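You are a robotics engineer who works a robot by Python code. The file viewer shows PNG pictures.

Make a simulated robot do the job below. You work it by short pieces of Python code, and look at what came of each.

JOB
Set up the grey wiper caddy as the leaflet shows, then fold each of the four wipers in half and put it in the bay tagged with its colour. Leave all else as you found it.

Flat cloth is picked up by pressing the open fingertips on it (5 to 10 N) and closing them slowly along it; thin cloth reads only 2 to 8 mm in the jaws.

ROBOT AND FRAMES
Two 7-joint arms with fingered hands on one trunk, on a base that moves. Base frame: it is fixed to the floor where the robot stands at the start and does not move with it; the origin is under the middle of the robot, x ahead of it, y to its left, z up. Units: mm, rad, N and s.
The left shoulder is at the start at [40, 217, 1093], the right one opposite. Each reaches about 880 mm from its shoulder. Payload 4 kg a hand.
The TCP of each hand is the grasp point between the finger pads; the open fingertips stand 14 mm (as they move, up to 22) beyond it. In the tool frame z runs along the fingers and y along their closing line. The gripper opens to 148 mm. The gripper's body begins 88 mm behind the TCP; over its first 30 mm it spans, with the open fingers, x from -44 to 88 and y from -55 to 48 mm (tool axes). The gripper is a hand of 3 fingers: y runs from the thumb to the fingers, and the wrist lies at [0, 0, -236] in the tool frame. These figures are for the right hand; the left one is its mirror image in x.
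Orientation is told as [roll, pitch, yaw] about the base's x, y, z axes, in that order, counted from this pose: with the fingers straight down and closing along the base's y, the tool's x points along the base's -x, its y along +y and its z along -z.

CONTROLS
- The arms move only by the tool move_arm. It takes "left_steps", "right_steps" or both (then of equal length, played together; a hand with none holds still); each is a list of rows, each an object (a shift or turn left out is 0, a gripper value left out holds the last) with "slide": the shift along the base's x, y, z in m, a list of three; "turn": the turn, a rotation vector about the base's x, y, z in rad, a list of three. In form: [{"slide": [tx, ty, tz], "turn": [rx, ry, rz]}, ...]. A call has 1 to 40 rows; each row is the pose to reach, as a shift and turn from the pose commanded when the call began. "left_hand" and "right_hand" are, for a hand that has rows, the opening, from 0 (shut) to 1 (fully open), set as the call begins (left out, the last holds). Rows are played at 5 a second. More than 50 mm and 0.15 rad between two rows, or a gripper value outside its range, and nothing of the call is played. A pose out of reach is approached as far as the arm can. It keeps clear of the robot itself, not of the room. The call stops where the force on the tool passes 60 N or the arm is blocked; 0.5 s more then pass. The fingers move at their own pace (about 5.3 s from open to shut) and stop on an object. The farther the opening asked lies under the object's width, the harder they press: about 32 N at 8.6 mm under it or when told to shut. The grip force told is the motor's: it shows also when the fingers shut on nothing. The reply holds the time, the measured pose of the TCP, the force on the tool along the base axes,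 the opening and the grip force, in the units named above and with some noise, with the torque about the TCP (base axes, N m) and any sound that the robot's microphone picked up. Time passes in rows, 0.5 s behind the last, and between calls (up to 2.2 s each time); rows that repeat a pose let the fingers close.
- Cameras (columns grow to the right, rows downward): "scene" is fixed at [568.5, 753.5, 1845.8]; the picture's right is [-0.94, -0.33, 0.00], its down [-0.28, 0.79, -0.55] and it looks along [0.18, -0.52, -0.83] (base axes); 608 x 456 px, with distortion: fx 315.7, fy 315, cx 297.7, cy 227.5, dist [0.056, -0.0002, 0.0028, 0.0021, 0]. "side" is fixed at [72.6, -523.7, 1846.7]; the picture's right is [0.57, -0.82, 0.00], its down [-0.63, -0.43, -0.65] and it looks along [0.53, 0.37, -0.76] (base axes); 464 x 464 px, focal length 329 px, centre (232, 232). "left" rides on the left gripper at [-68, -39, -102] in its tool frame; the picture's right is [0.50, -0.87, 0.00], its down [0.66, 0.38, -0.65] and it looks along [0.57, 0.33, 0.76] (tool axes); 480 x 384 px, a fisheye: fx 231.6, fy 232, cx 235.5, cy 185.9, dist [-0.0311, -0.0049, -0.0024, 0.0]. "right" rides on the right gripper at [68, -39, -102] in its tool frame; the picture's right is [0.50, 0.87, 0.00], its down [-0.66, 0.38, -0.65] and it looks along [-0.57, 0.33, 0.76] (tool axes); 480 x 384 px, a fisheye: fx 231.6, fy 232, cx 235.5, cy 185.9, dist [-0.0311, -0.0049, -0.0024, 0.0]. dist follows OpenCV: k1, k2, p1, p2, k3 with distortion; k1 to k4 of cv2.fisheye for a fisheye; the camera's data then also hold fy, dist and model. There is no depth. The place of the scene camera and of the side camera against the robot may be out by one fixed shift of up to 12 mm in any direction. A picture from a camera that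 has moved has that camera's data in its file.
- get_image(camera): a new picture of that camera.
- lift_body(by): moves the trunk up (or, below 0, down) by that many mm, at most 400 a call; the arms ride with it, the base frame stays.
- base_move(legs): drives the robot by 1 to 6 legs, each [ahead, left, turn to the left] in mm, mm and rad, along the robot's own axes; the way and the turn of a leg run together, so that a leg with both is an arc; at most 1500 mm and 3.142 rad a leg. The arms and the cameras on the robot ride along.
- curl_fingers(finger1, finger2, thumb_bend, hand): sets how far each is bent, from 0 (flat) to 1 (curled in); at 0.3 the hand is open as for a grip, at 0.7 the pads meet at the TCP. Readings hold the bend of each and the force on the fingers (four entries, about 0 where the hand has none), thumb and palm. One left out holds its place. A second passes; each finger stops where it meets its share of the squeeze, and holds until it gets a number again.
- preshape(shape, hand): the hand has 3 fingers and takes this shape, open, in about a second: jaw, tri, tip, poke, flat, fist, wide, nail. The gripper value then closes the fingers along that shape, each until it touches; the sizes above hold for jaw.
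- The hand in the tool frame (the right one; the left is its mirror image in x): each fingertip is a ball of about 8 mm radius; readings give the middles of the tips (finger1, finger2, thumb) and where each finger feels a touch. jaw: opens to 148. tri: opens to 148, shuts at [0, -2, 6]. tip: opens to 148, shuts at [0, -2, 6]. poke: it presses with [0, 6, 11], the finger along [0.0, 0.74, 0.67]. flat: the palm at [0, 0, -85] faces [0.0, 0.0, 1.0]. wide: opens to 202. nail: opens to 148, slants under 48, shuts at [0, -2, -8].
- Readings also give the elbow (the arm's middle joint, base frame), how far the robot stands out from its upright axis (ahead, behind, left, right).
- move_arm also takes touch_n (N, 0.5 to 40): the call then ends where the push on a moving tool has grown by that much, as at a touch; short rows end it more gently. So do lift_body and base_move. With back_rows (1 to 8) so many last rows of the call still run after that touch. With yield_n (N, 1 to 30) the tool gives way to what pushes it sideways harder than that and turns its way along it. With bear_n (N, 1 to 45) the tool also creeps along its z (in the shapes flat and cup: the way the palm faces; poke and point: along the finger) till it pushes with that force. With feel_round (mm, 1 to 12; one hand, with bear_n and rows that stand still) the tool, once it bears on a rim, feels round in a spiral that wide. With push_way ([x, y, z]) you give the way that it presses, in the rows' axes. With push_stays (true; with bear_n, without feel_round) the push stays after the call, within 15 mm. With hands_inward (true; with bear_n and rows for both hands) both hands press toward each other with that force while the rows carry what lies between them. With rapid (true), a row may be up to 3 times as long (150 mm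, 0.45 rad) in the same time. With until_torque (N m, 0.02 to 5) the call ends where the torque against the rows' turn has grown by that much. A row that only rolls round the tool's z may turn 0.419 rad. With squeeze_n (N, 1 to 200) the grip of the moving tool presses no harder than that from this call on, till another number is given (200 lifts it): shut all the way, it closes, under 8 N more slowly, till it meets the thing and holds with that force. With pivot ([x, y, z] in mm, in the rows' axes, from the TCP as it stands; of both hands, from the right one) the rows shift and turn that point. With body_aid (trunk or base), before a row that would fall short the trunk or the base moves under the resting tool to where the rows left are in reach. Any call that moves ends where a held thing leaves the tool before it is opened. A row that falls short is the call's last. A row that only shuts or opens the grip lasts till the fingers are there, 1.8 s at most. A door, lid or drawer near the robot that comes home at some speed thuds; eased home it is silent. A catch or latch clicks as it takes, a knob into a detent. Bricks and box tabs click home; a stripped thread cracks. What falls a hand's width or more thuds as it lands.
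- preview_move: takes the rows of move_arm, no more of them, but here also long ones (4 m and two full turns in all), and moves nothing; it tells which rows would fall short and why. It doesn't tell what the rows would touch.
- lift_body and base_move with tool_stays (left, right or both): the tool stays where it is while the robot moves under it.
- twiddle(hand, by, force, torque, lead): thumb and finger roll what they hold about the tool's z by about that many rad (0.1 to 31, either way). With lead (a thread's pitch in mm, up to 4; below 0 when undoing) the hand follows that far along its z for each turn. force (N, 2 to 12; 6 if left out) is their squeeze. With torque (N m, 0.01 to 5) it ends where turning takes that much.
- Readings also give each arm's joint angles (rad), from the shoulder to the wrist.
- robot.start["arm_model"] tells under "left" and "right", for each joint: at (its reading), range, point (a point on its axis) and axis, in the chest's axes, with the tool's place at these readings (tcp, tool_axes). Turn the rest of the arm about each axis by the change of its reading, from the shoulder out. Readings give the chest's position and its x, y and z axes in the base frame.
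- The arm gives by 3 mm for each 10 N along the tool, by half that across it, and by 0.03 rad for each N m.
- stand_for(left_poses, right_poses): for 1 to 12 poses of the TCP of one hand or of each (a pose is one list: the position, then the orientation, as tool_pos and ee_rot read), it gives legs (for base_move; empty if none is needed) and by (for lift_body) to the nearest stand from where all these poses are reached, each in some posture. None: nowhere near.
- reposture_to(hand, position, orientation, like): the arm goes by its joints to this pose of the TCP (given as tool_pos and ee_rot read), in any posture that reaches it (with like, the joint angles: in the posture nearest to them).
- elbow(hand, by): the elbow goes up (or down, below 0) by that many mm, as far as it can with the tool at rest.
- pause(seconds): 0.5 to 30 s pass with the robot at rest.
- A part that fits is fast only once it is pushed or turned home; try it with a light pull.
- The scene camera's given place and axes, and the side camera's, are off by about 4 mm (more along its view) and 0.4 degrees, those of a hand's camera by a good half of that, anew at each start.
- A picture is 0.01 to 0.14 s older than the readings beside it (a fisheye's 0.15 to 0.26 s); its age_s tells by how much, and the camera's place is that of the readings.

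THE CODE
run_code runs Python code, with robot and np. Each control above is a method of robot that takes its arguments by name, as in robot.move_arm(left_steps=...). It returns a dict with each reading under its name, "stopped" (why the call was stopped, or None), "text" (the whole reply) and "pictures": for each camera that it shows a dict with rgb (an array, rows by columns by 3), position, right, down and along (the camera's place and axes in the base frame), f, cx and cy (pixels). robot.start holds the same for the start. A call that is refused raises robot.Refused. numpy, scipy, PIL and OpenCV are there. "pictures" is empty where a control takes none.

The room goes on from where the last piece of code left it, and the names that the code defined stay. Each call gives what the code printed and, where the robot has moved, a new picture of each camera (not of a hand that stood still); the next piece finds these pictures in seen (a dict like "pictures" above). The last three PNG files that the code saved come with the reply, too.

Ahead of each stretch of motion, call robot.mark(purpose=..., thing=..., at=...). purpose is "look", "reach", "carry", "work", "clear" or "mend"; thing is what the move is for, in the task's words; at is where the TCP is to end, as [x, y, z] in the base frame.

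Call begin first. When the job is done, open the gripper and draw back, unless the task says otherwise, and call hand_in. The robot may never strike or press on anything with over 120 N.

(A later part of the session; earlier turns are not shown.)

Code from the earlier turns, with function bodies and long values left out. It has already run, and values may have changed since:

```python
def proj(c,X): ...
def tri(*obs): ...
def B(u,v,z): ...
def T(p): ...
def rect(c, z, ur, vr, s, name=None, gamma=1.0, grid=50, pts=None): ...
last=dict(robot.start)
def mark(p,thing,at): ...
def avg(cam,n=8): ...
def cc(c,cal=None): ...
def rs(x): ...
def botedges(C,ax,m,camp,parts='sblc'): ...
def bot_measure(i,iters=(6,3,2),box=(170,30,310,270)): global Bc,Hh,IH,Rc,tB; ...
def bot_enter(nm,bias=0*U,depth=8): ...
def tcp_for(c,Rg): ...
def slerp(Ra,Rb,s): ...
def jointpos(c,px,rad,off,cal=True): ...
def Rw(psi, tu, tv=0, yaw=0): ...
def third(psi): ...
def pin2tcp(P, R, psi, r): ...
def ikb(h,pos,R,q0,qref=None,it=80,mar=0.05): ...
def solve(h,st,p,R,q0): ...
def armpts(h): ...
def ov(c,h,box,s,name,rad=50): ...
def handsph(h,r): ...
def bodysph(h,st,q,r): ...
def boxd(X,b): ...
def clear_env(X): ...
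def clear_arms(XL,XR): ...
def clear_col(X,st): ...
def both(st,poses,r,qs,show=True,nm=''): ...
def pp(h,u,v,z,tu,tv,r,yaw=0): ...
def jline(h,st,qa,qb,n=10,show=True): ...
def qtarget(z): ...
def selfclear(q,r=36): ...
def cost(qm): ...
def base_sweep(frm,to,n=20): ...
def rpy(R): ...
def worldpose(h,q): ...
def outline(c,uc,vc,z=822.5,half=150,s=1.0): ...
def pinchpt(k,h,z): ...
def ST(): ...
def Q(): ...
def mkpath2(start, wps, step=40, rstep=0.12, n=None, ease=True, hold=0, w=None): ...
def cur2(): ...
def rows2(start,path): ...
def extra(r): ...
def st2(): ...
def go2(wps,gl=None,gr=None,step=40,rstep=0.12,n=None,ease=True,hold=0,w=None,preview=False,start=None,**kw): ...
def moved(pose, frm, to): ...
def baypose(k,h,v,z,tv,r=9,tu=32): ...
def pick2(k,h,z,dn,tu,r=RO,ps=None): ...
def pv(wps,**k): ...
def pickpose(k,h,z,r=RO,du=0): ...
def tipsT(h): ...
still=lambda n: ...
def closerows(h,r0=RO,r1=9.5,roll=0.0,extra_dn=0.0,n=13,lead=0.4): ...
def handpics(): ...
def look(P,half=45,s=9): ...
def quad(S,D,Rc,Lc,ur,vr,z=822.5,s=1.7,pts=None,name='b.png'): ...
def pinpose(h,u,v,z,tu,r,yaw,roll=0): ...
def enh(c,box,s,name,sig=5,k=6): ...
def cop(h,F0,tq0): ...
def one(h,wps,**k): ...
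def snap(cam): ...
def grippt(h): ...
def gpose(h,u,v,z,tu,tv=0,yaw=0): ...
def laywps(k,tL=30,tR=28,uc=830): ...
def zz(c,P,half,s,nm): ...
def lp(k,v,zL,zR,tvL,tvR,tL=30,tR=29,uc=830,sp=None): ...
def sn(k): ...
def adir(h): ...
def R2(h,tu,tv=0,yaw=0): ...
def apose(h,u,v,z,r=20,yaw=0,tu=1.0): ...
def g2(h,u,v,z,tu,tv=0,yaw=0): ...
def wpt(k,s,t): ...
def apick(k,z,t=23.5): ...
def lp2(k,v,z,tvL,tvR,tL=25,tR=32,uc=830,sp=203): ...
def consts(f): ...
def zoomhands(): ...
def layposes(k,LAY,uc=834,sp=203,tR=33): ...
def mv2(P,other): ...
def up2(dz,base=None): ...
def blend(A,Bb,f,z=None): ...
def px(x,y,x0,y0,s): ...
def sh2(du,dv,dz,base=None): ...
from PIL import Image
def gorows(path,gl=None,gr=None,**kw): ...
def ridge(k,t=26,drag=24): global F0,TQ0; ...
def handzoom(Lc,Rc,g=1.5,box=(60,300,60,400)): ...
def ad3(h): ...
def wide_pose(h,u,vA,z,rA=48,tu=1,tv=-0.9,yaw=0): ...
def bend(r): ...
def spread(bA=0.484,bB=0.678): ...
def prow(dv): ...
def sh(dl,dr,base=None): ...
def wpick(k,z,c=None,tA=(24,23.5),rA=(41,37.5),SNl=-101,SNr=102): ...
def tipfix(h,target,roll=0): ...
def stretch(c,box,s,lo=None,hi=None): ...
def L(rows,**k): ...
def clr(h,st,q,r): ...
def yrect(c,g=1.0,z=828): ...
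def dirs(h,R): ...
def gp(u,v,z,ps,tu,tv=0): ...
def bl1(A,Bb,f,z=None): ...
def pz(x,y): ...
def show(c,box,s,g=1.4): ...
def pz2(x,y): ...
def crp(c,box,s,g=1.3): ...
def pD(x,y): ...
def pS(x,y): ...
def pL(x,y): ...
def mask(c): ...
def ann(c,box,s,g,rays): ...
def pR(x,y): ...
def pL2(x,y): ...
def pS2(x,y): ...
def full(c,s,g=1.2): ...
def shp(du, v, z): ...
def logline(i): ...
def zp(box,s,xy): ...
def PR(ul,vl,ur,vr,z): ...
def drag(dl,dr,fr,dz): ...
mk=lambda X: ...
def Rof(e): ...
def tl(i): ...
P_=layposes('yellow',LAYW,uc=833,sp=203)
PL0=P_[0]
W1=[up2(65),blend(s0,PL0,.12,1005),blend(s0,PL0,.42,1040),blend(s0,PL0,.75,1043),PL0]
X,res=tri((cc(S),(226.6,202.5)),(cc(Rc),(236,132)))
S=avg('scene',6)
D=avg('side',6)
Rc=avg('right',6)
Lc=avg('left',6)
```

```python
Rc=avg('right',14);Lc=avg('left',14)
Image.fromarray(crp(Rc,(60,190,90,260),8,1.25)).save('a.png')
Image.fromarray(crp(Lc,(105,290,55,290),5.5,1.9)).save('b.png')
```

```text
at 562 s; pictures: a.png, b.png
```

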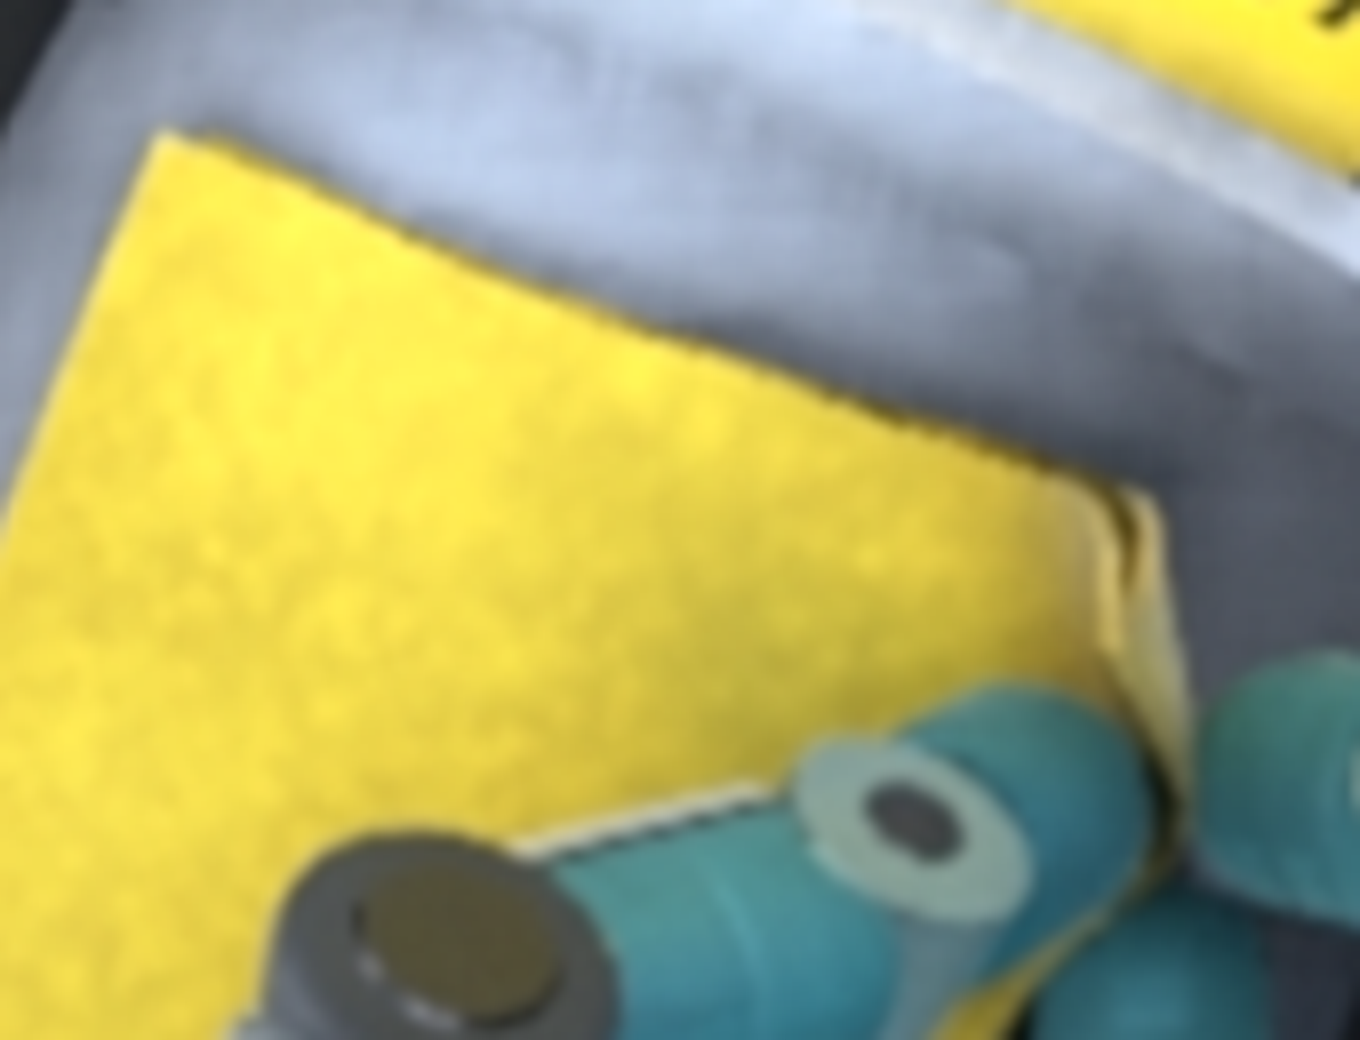

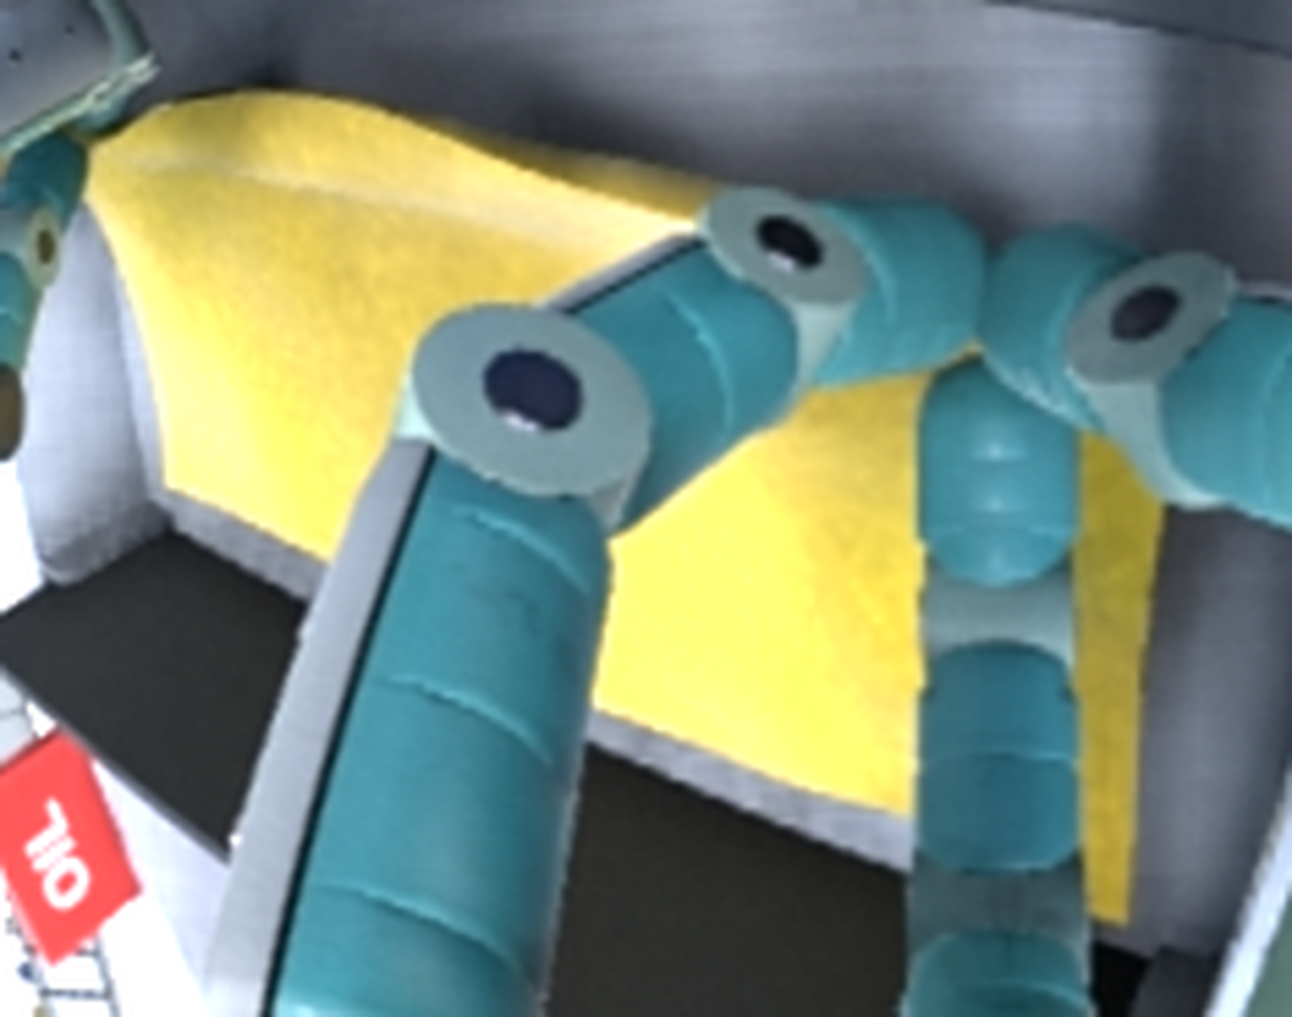

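```python
rel=[sh2(0,0,0),sh2(0,.5,1),sh2(0,2,4),sh2(0,5,16),sh2(0,8,36),sh2(-6,10,56),sh2(-16,12,70)]
mark('clear','yellow wiper: let go in its bay',rel[-1]['left'][0])
r=gorows(rel,gl=17/148,gr=17/148)
S=avg('scene',6);D=avg('side',6);Rc=avg('right',8);Lc=avg('left',8)
quad(S,D,Rc,Lc,(670,1000),(220,430),z=828,s=2.2)
Image.fromarray(np.hstack([np.array(full(Lc,1.7,1.4)),np.array(full(Rc,1.7,1.1))])).save('h.png')
```

```text
left t 564.4 T [712.5 293.9 938.9] zdir [ 0.38 -0.25 -0.89] ydir [0.8  0.57 0.18] F [ 0.3  0.9 -1.6] tq [-0.2   0.03 -0.15] gap 18.1 gf 0.0 stop None
   q [ 1.8  -0.25 -1.77  1.04 -1.71  1.18 -1.99] elb [ 411.  542. 1170.] tips [[-14.3, 8.6, 5.6], [13.5, 8.8, 4.6], [0.8, -15.9, 6.1]] stand [102.7 298.   22.9] chestz 1094.3
   ff [0.0, 0.1, 0.1, 0.1, 0.0, 0.0] meanF [0.72, -0.1, 3.18]
right t 564.4 T [915.3 292.3 938.7] zdir [ 0.54  0.   -0.84] ydir [-0. -1. -0.] F [ 0.1 -0.4 -2.2] tq [ 0.08 -0.2   0.09] gap 18.1 gf 0.0 stop None
   q [ 1.79  0.55 -1.89  1.07 -2.16  1.35 -0.93] elb [ 583.   93. 1158.] tips [[13.9, 7.9, 6.4], [-14.9, 8.2, 5.8], [-0.5, -17.5, 5.6]] stand [102.7 298.   22.9] chestz 1094.3
   ff [0.0, 0.1, 0.0, 0.1, 0.0, 0.0] meanF [-2.14, 0.61, 5.53]
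at 564 s; pictures: scene, right, left, side, b.png, h.png
```

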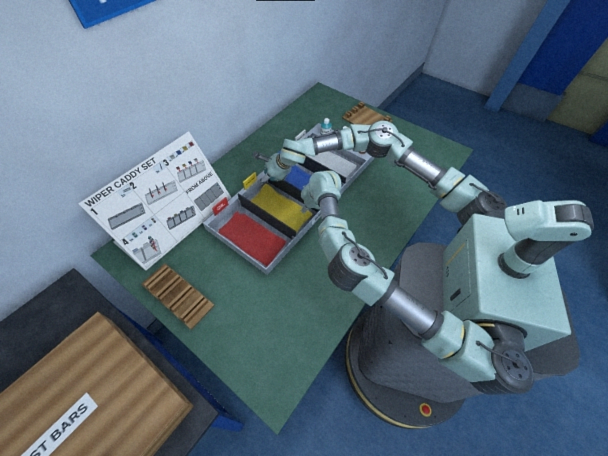

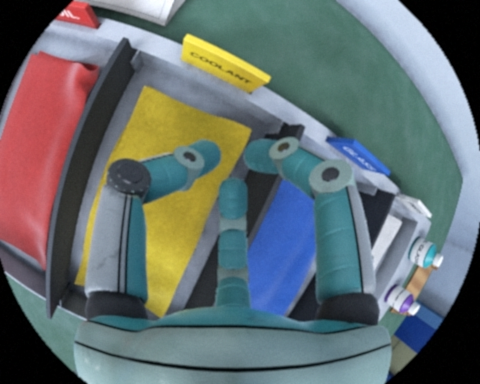

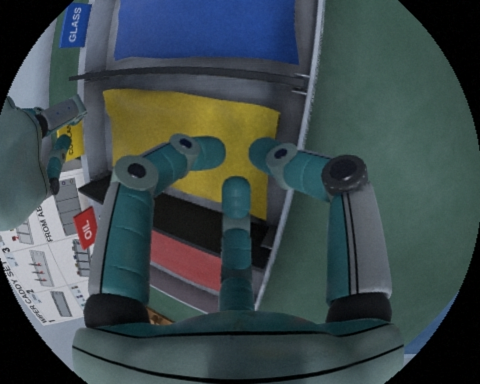

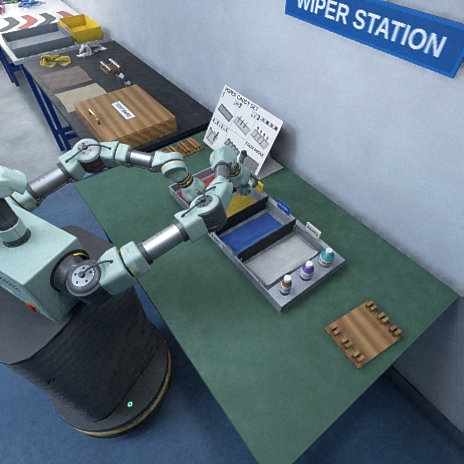

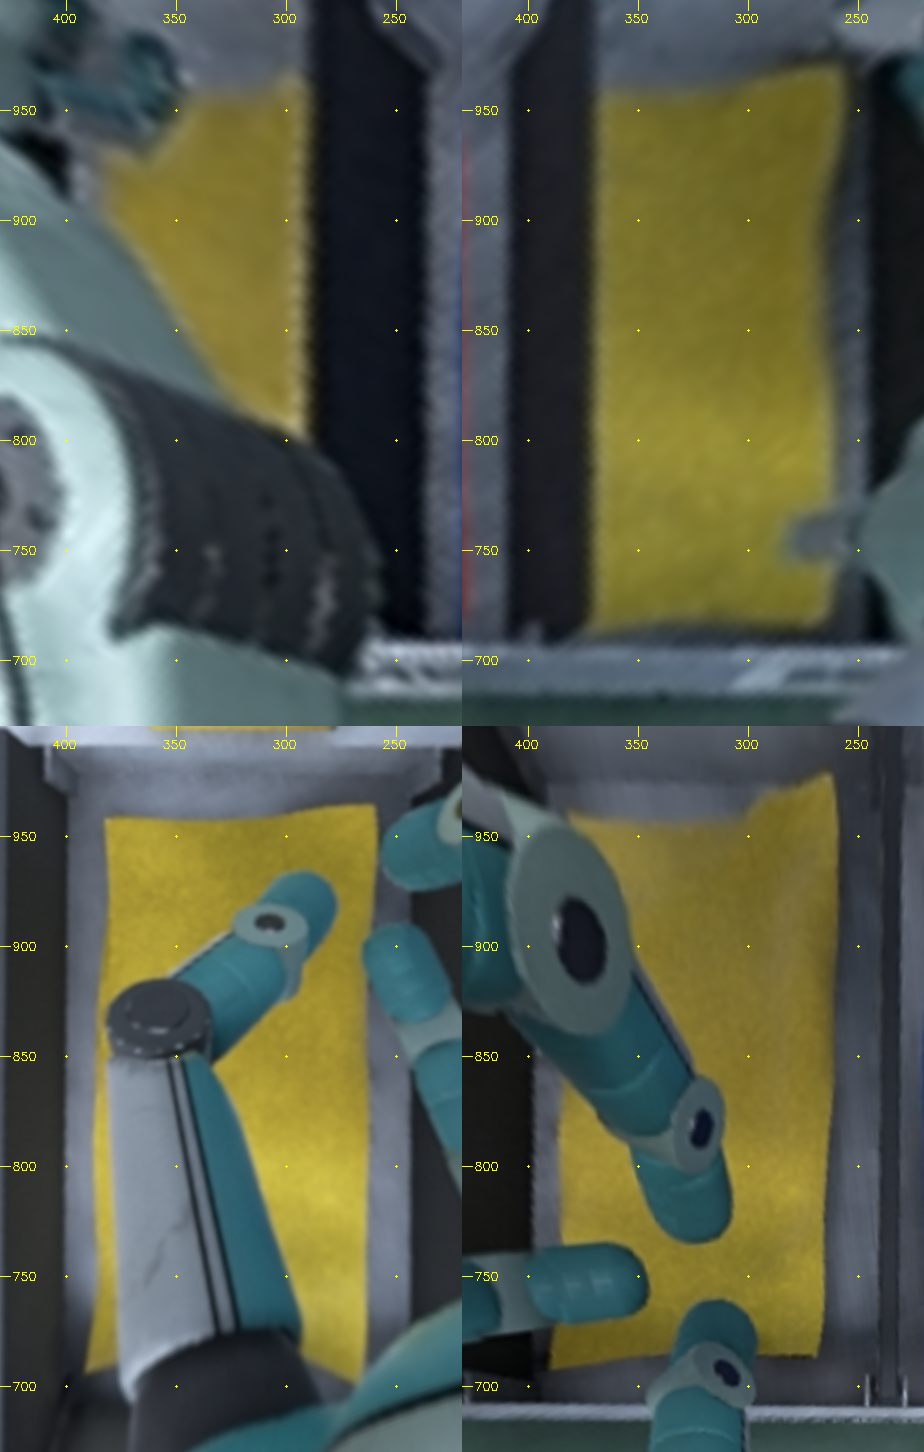

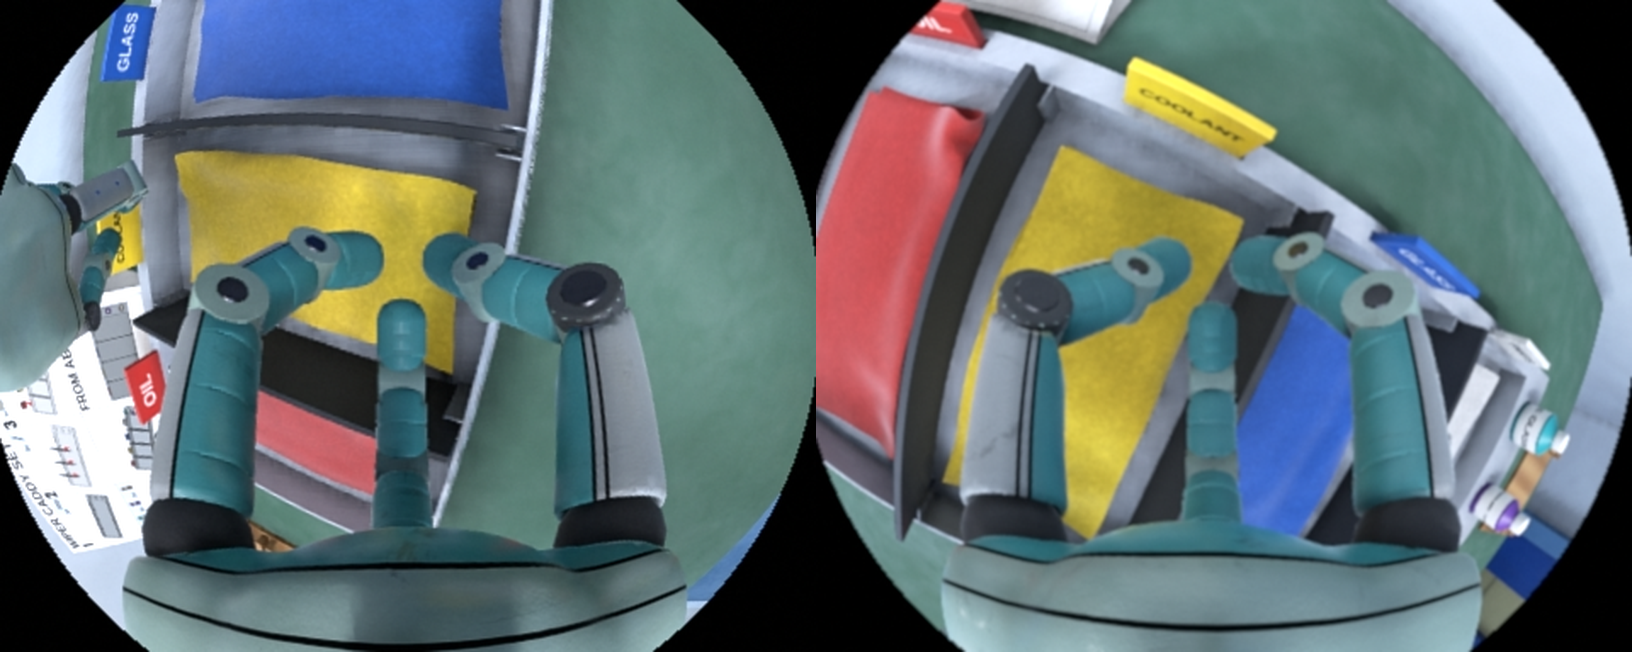

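```python
S=avg('scene',12);D=avg('side',12);Rc=avg('right',12);Lc=avg('left',12)
a=rect(cc(Rc),828,(670,1000),(400,590),2.6);b=rect(cc(S),828,(670,1000),(400,590),2.6,gamma=0.8)
Image.fromarray(np.hstack([a,b])).save('a.png')
Image.fromarray(crp(Rc,(35,290,0,130),5,1.1)).save('b.png')
Image.fromarray(crp(S,(120,280,70,240),7,1.25)).save('h.png')
```

```text
at 564 s; pictures: a.png, b.png, h.png
```

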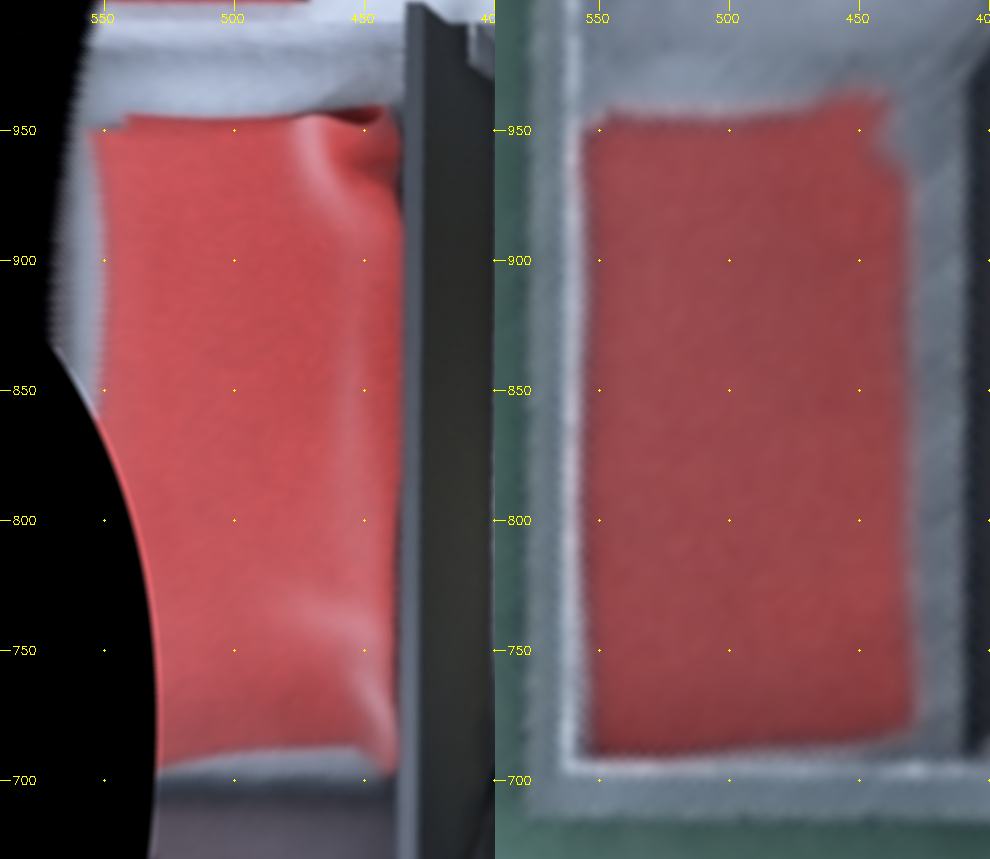

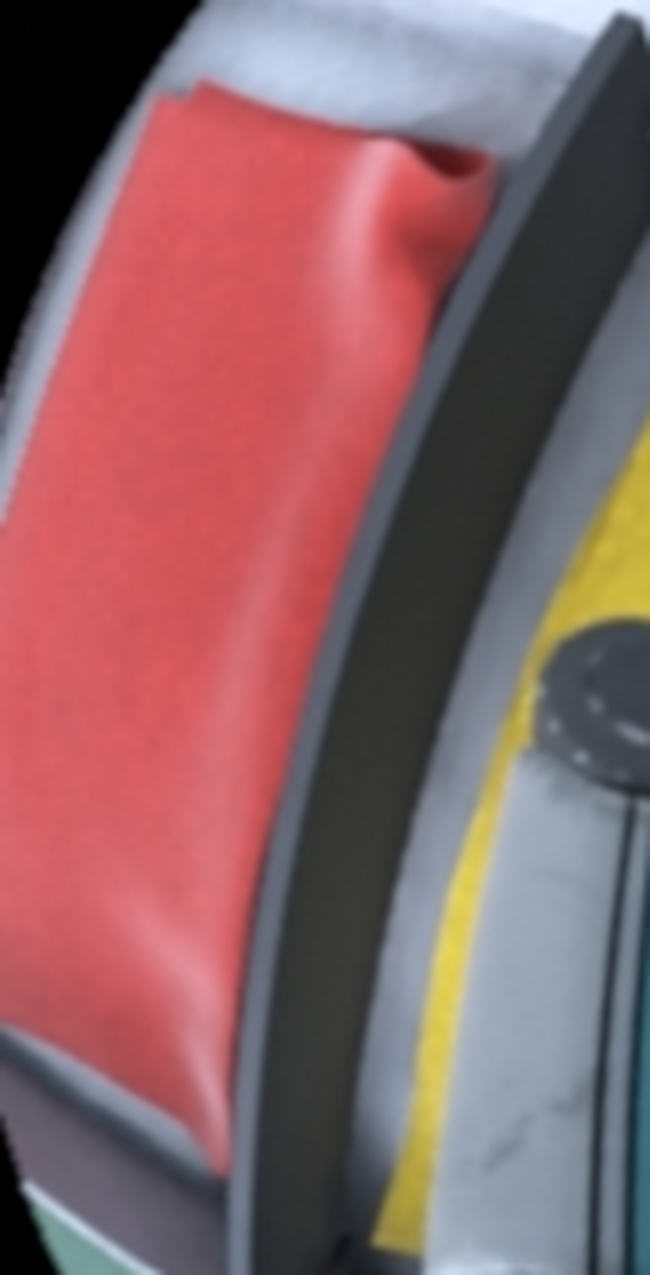

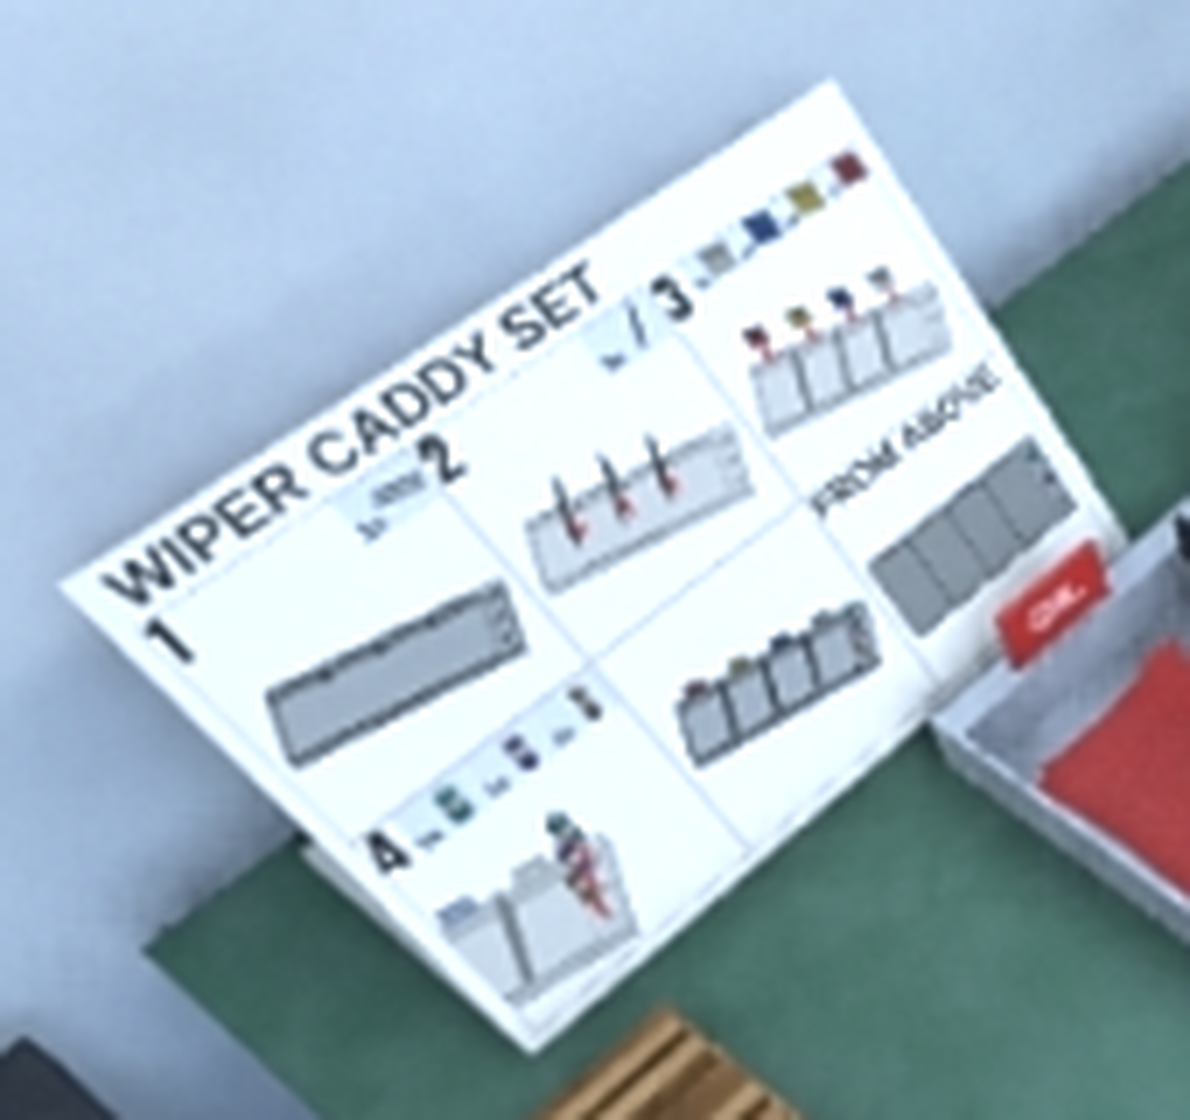

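```python
Image.fromarray(crp(S,(205,265,212,292),14,1.5)).save('a.png')
Image.fromarray(crp(D,(165,205,185,235),20,1.2)).save('b.png')
def rp(c,u,v,z=828): return proj(cc(c),B(u,v,z)[None])[0]
for nm,a,b in [('fold far',(958,441),(963,439)),('top of loop',(955,468),(963,455)),('fold near',(703,440),(718,428))]:
    X,res=tri((cc(Rc),rp(Rc,*a)),(cc(S),rp(S,*b)));print(nm,T(X).round(1),res)
```

```text
fold far [958.8 440.3 831.7] [array([-0. , -1.5]), array([0.4, 0.1])]
top of loop [953.6 460.7 841.4] [array([ 0. , -0.7]), array([0.2, 0.1])]
fold near [713.6 434.  840. ] [array([0.3, 0.4]), array([-0.1,  0.1])]
at 564 s; pictures: a.png, b.png
```

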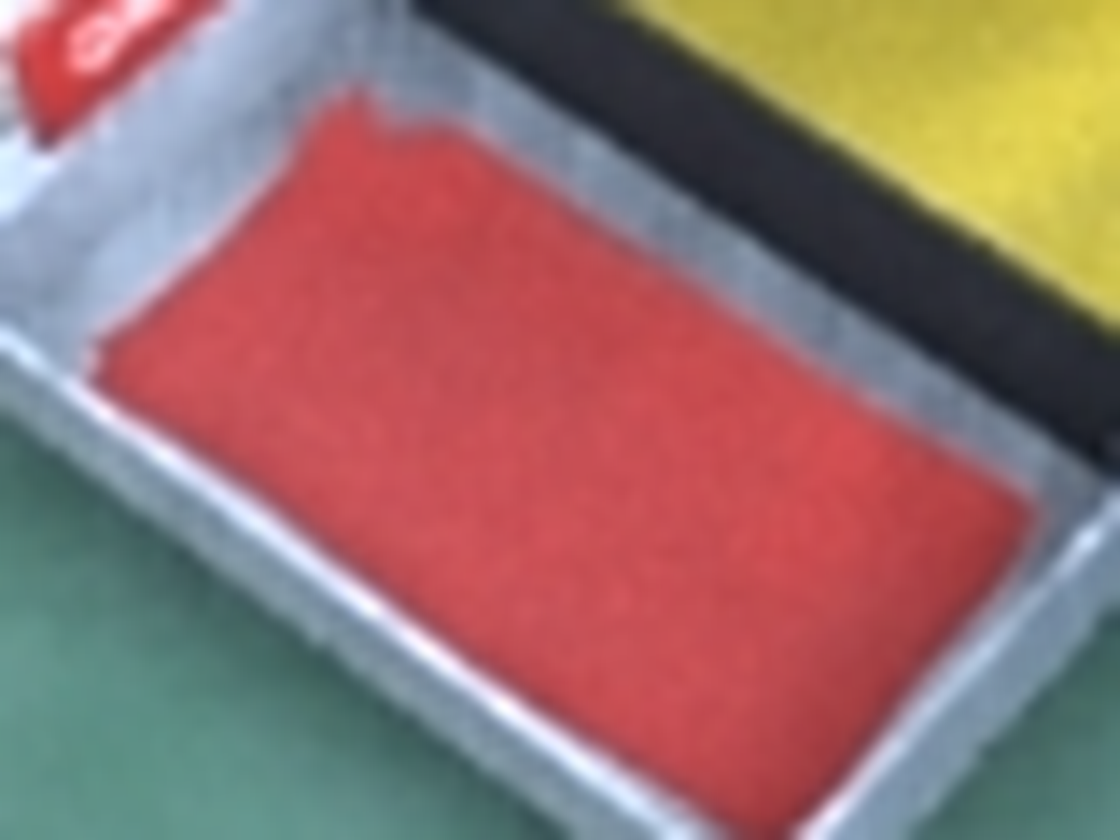

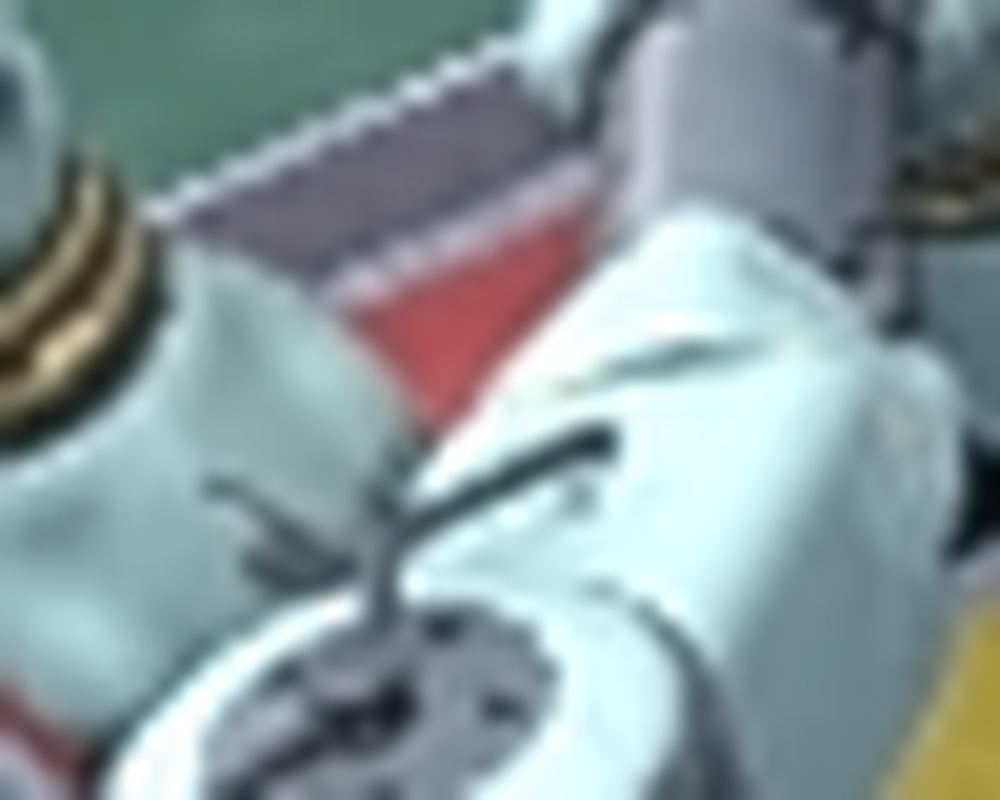

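```python
s0=cur2()
END={'left':gp(490,510,1060,-55,8,0),'right':gp(570,240,1060,185,10,0)}
WB=[sh2(-22,6,42),blend(s0,END,0.5,1050),END]
print(pv(WB))
qs={h:np.array(last[h+'_joint angles']) for h in('left','right')}
for P,r_ in zip(WB,(30,55,82)):
    qs=both(ST(),P,r_,qs,nm=str(T(P['left'][0]).round()))
```

```text
(11, ['every row is in reach'])
   [691. 300. 981.] left e 0 sw 579 [ 1.88 -0.19 -1.75  1.12 -1.68  1.23 -1.99] elb [ 400.  553. 1198.] ('div1', np.float64(80.1)) col 257.2
   [691. 300. 981.] right e 0 sw 583 [ 1.86  0.52 -1.9   1.09 -2.15  1.42 -0.96] elb [ 575.   94. 1181.] ('div1', np.float64(71.1)) col 328.2
     arms (np.float64(50.9), 34, 39)
   [ 601.  402. 1050.] left e 0 sw 527 [ 2.1   0.07 -1.76  1.44 -1.59  1.48 -2.05] elb [ 345.  634. 1275.] ('div2', np.float64(165.7)) col 223.4
   [ 601.  402. 1050.] right e 0 sw 494 [ 2.15  0.71 -1.93  1.6  -2.04  1.77 -0.93] elb [ 536.   13. 1249.] ('div1', np.float64(126.4)) col 316.6
     arms (np.float64(69.7), 23, 6)
   [ 489.  510. 1066.] left e 0 sw 455 [ 2.25  0.36 -1.82  1.79 -1.56  1.65 -2.1 ] elb [ 266.  715. 1311.] ('div2', np.float64(219.2)) col 152.5
   [ 489.  510. 1066.] right e 0 sw 390 [ 2.3   0.83 -1.82  2.06 -1.83  1.98 -0.74] elb [ 505.  -37. 1269.] ('div1', np.float64(180.6)) col 159.2
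     arms (np.float64(125.9), 34, 6)
at 564 s; pictures: scene, side
```

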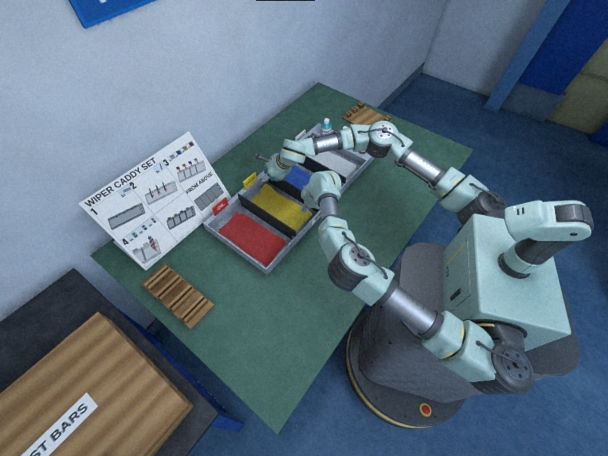

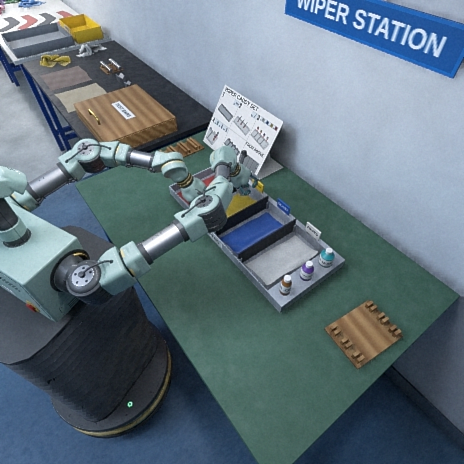

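```python
mark('clear','draw both hands back from the caddy',END['left'][0])
r=go2(WB,gl=1.0,gr=1.0,step=22,rstep=0.07)
S=avg('scene',12);D=avg('side',12);Rc=avg('right',8);Lc=avg('left',8)
Image.fromarray(crp(S,(95,285,185,395),5.5,1.3)).save('a.png')
Image.fromarray(crp(D,(145,320,160,360),6,1.1)).save('b.png')
Image.fromarray(np.hstack([np.array(full(Lc,1.7,1.4)),np.array(full(Rc,1.7,1.1))])).save('h.png')
```

```text
left t 569.5 T [ 488.5  509.7 1066.5] zdir [ 0.14 -0.   -0.99] ydir [0.81 0.57 0.11] F [ 0.9 -0.3 -0.3] tq [ 0.08  0.17 -0.01] gap 146.9 gf 0.1 stop None
   q [ 2.26  0.36 -1.81  1.81 -1.55  1.65 -2.08] elb [ 266.  720. 1313.] tips [[-70.6, 41.0, 5.8], [71.0, 41.3, 4.8], [0.1, -81.2, 6.4]] stand [102.7 298.   22.9] chestz 1094.4
   ff [0.0, 0.1, 0.0, 0.0, 0.0, 0.0] meanF [0.72, -0.1, 3.18]
right t 569.5 T [ 567.6  239.7 1066. ] zdir [ 0.17 -0.   -0.98] ydir [ 0.08 -1.    0.01] F [-0.2 -0.3 -1.1] tq [ 0.06 -0.06  0.03] gap 146.5 gf 0.1 stop None
   q [ 2.3   0.86 -1.78  2.1  -1.84  2.02 -0.73] elb [ 508.  -40. 1264.] tips [[69.9, 41.2, 6.6], [-70.8, 41.0, 6.3], [-0.1, -82.1, 4.7]] stand [102.7 298.   22.9] chestz 1094.4
   ff [0.0, 0.1, 0.0, 0.0, 0.1, 0.0] meanF [-2.14, 0.61, 5.53]
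at 570 s; pictures: scene, right, left, side, a.png, b.png, h.png
```

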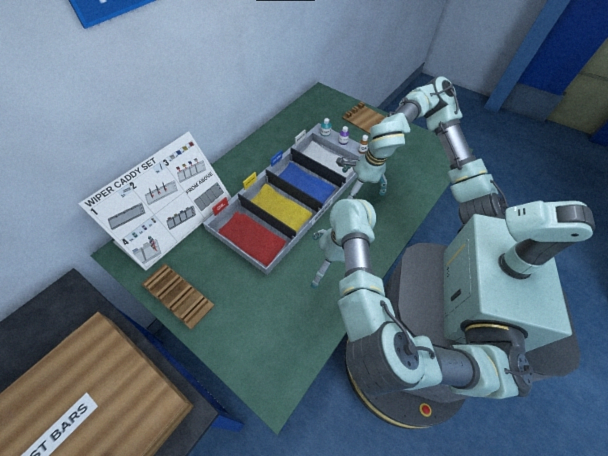

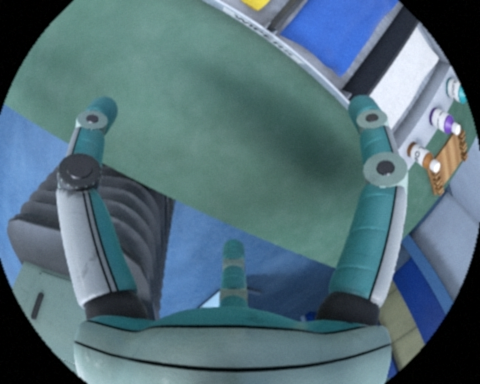

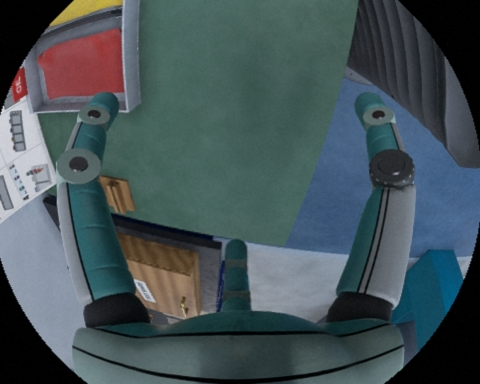

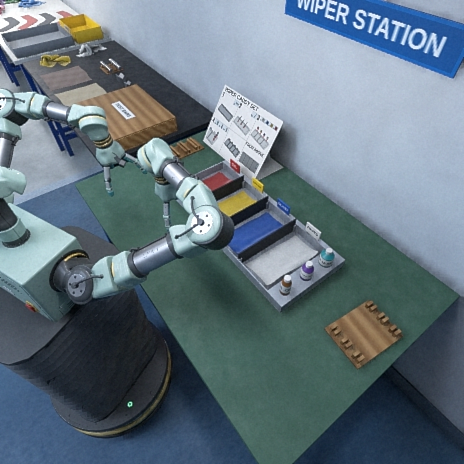

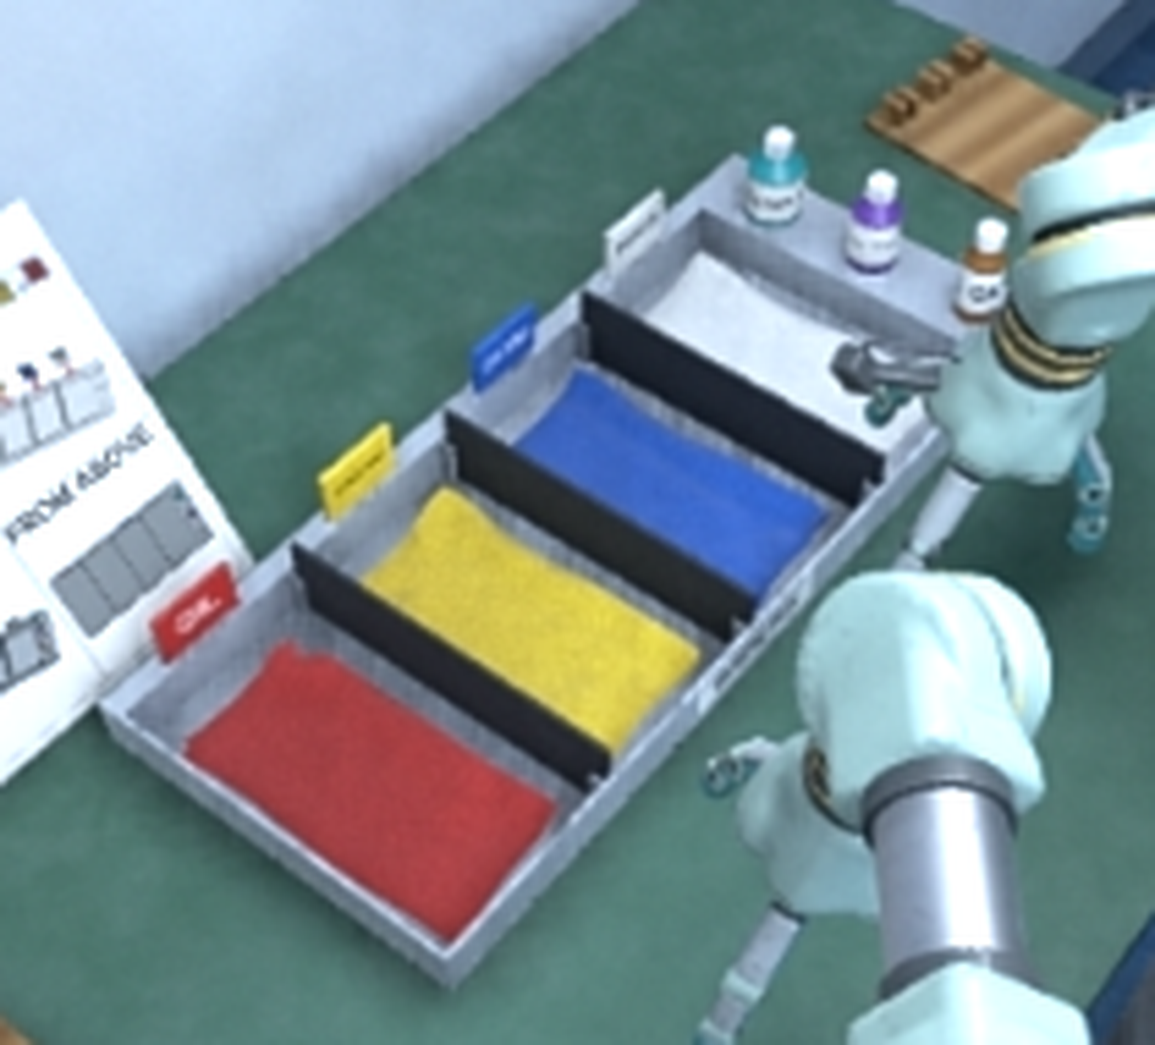

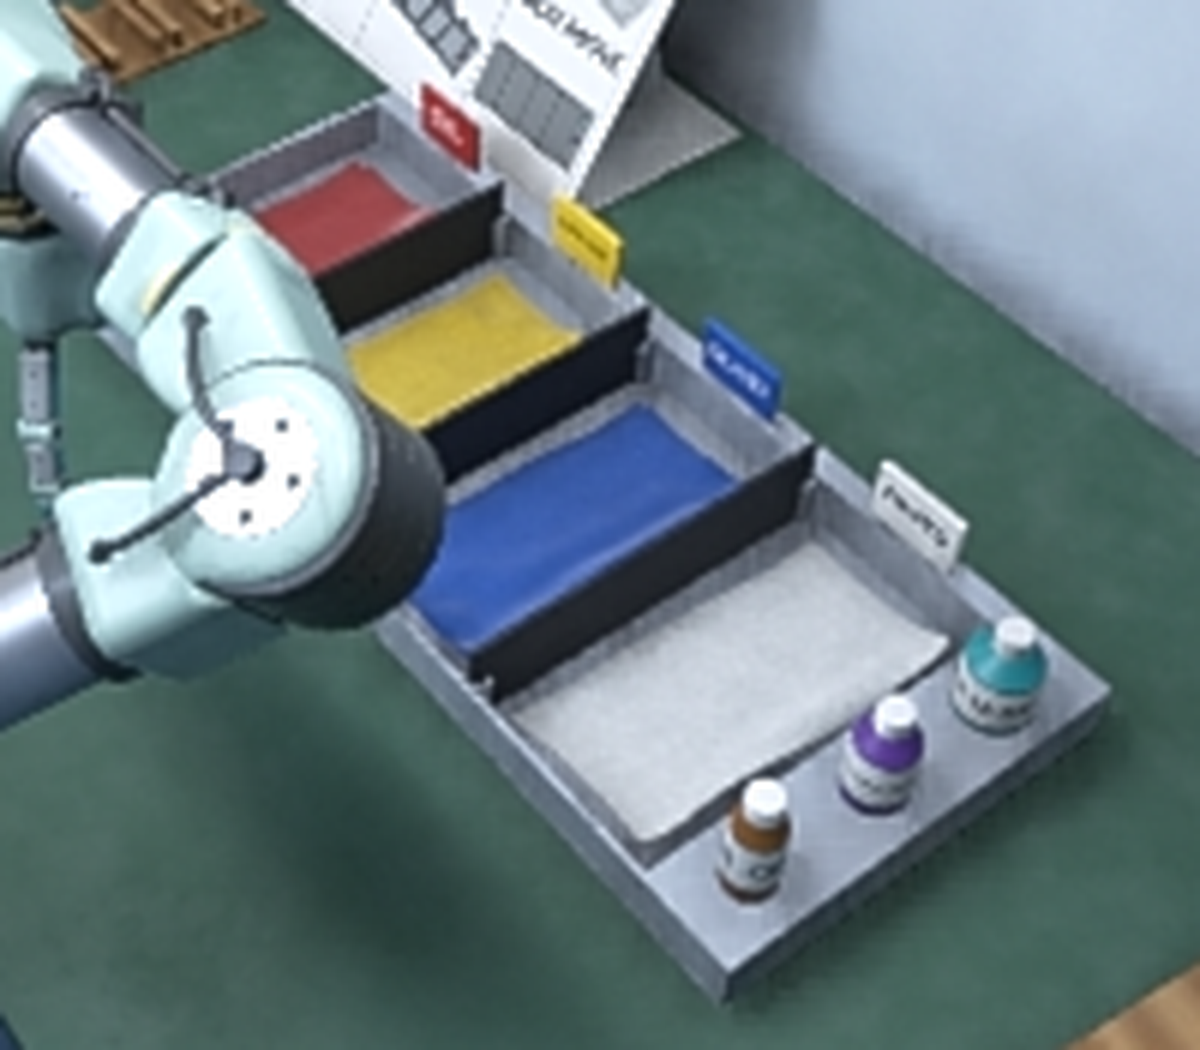

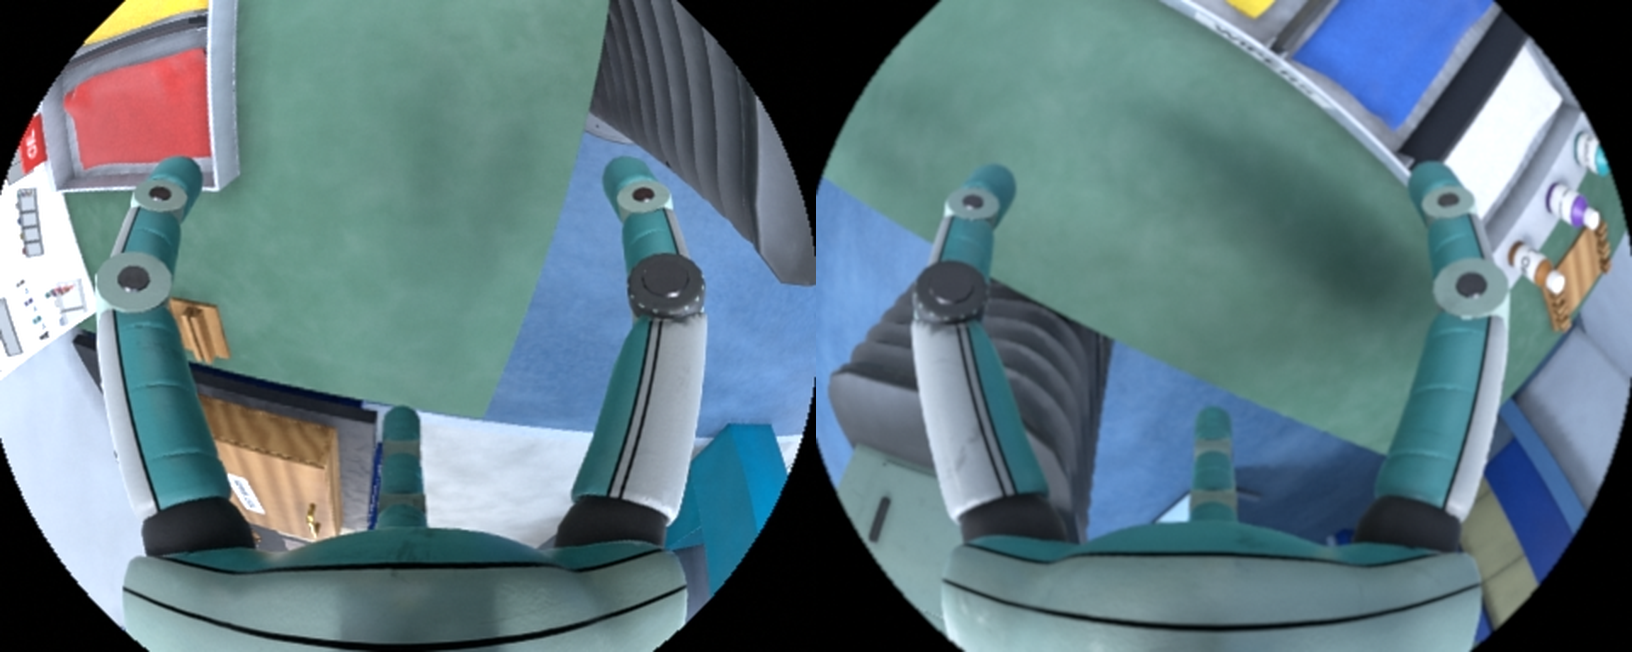

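```python
a=zp((95,285,185,395),5.5,(700,253)); b=zp((145,320,160,360),6,(947,637))
X,res=tri((cc(S),a),(cc(D),b));print('white far fold corner',T(X).round(1),res)
S0=robot.start['pictures']['scene']['rgb'];D0=robot.start['pictures']['side']['rgb']
def big(x,s=1.4): 
    x=np.clip(np.array(x,float)*1.15,0,255).astype(np.uint8);return np.array(Image.fromarray(x).resize((int(x.shape[1]*s),int(x.shape[0]*s)),Image.LANCZOS))
Image.fromarray(np.hstack([big(S0),big(S.get('fl',S['rgb']))])).save('a.png')
Image.fromarray(np.hstack([big(D0,1.7),big(D.get('fl',D['rgb']),1.7)])).save('b.png')
Image.fromarray(np.hstack([rect(cc(D),832,(670,1000),(-110,90),2.6),rect(cc(S),832,(670,1000),(-110,90),2.6),rect(cc(Rc),832,(670,1000),(-110,90),2.6)])).save('h.png')
```

```text
white far fold corner [962.9 -66.5 841.6] [array([-0.1, -0.2]), array([-0.2,  0.2])]
at 570 s; pictures: a.png, b.png, h.png
```

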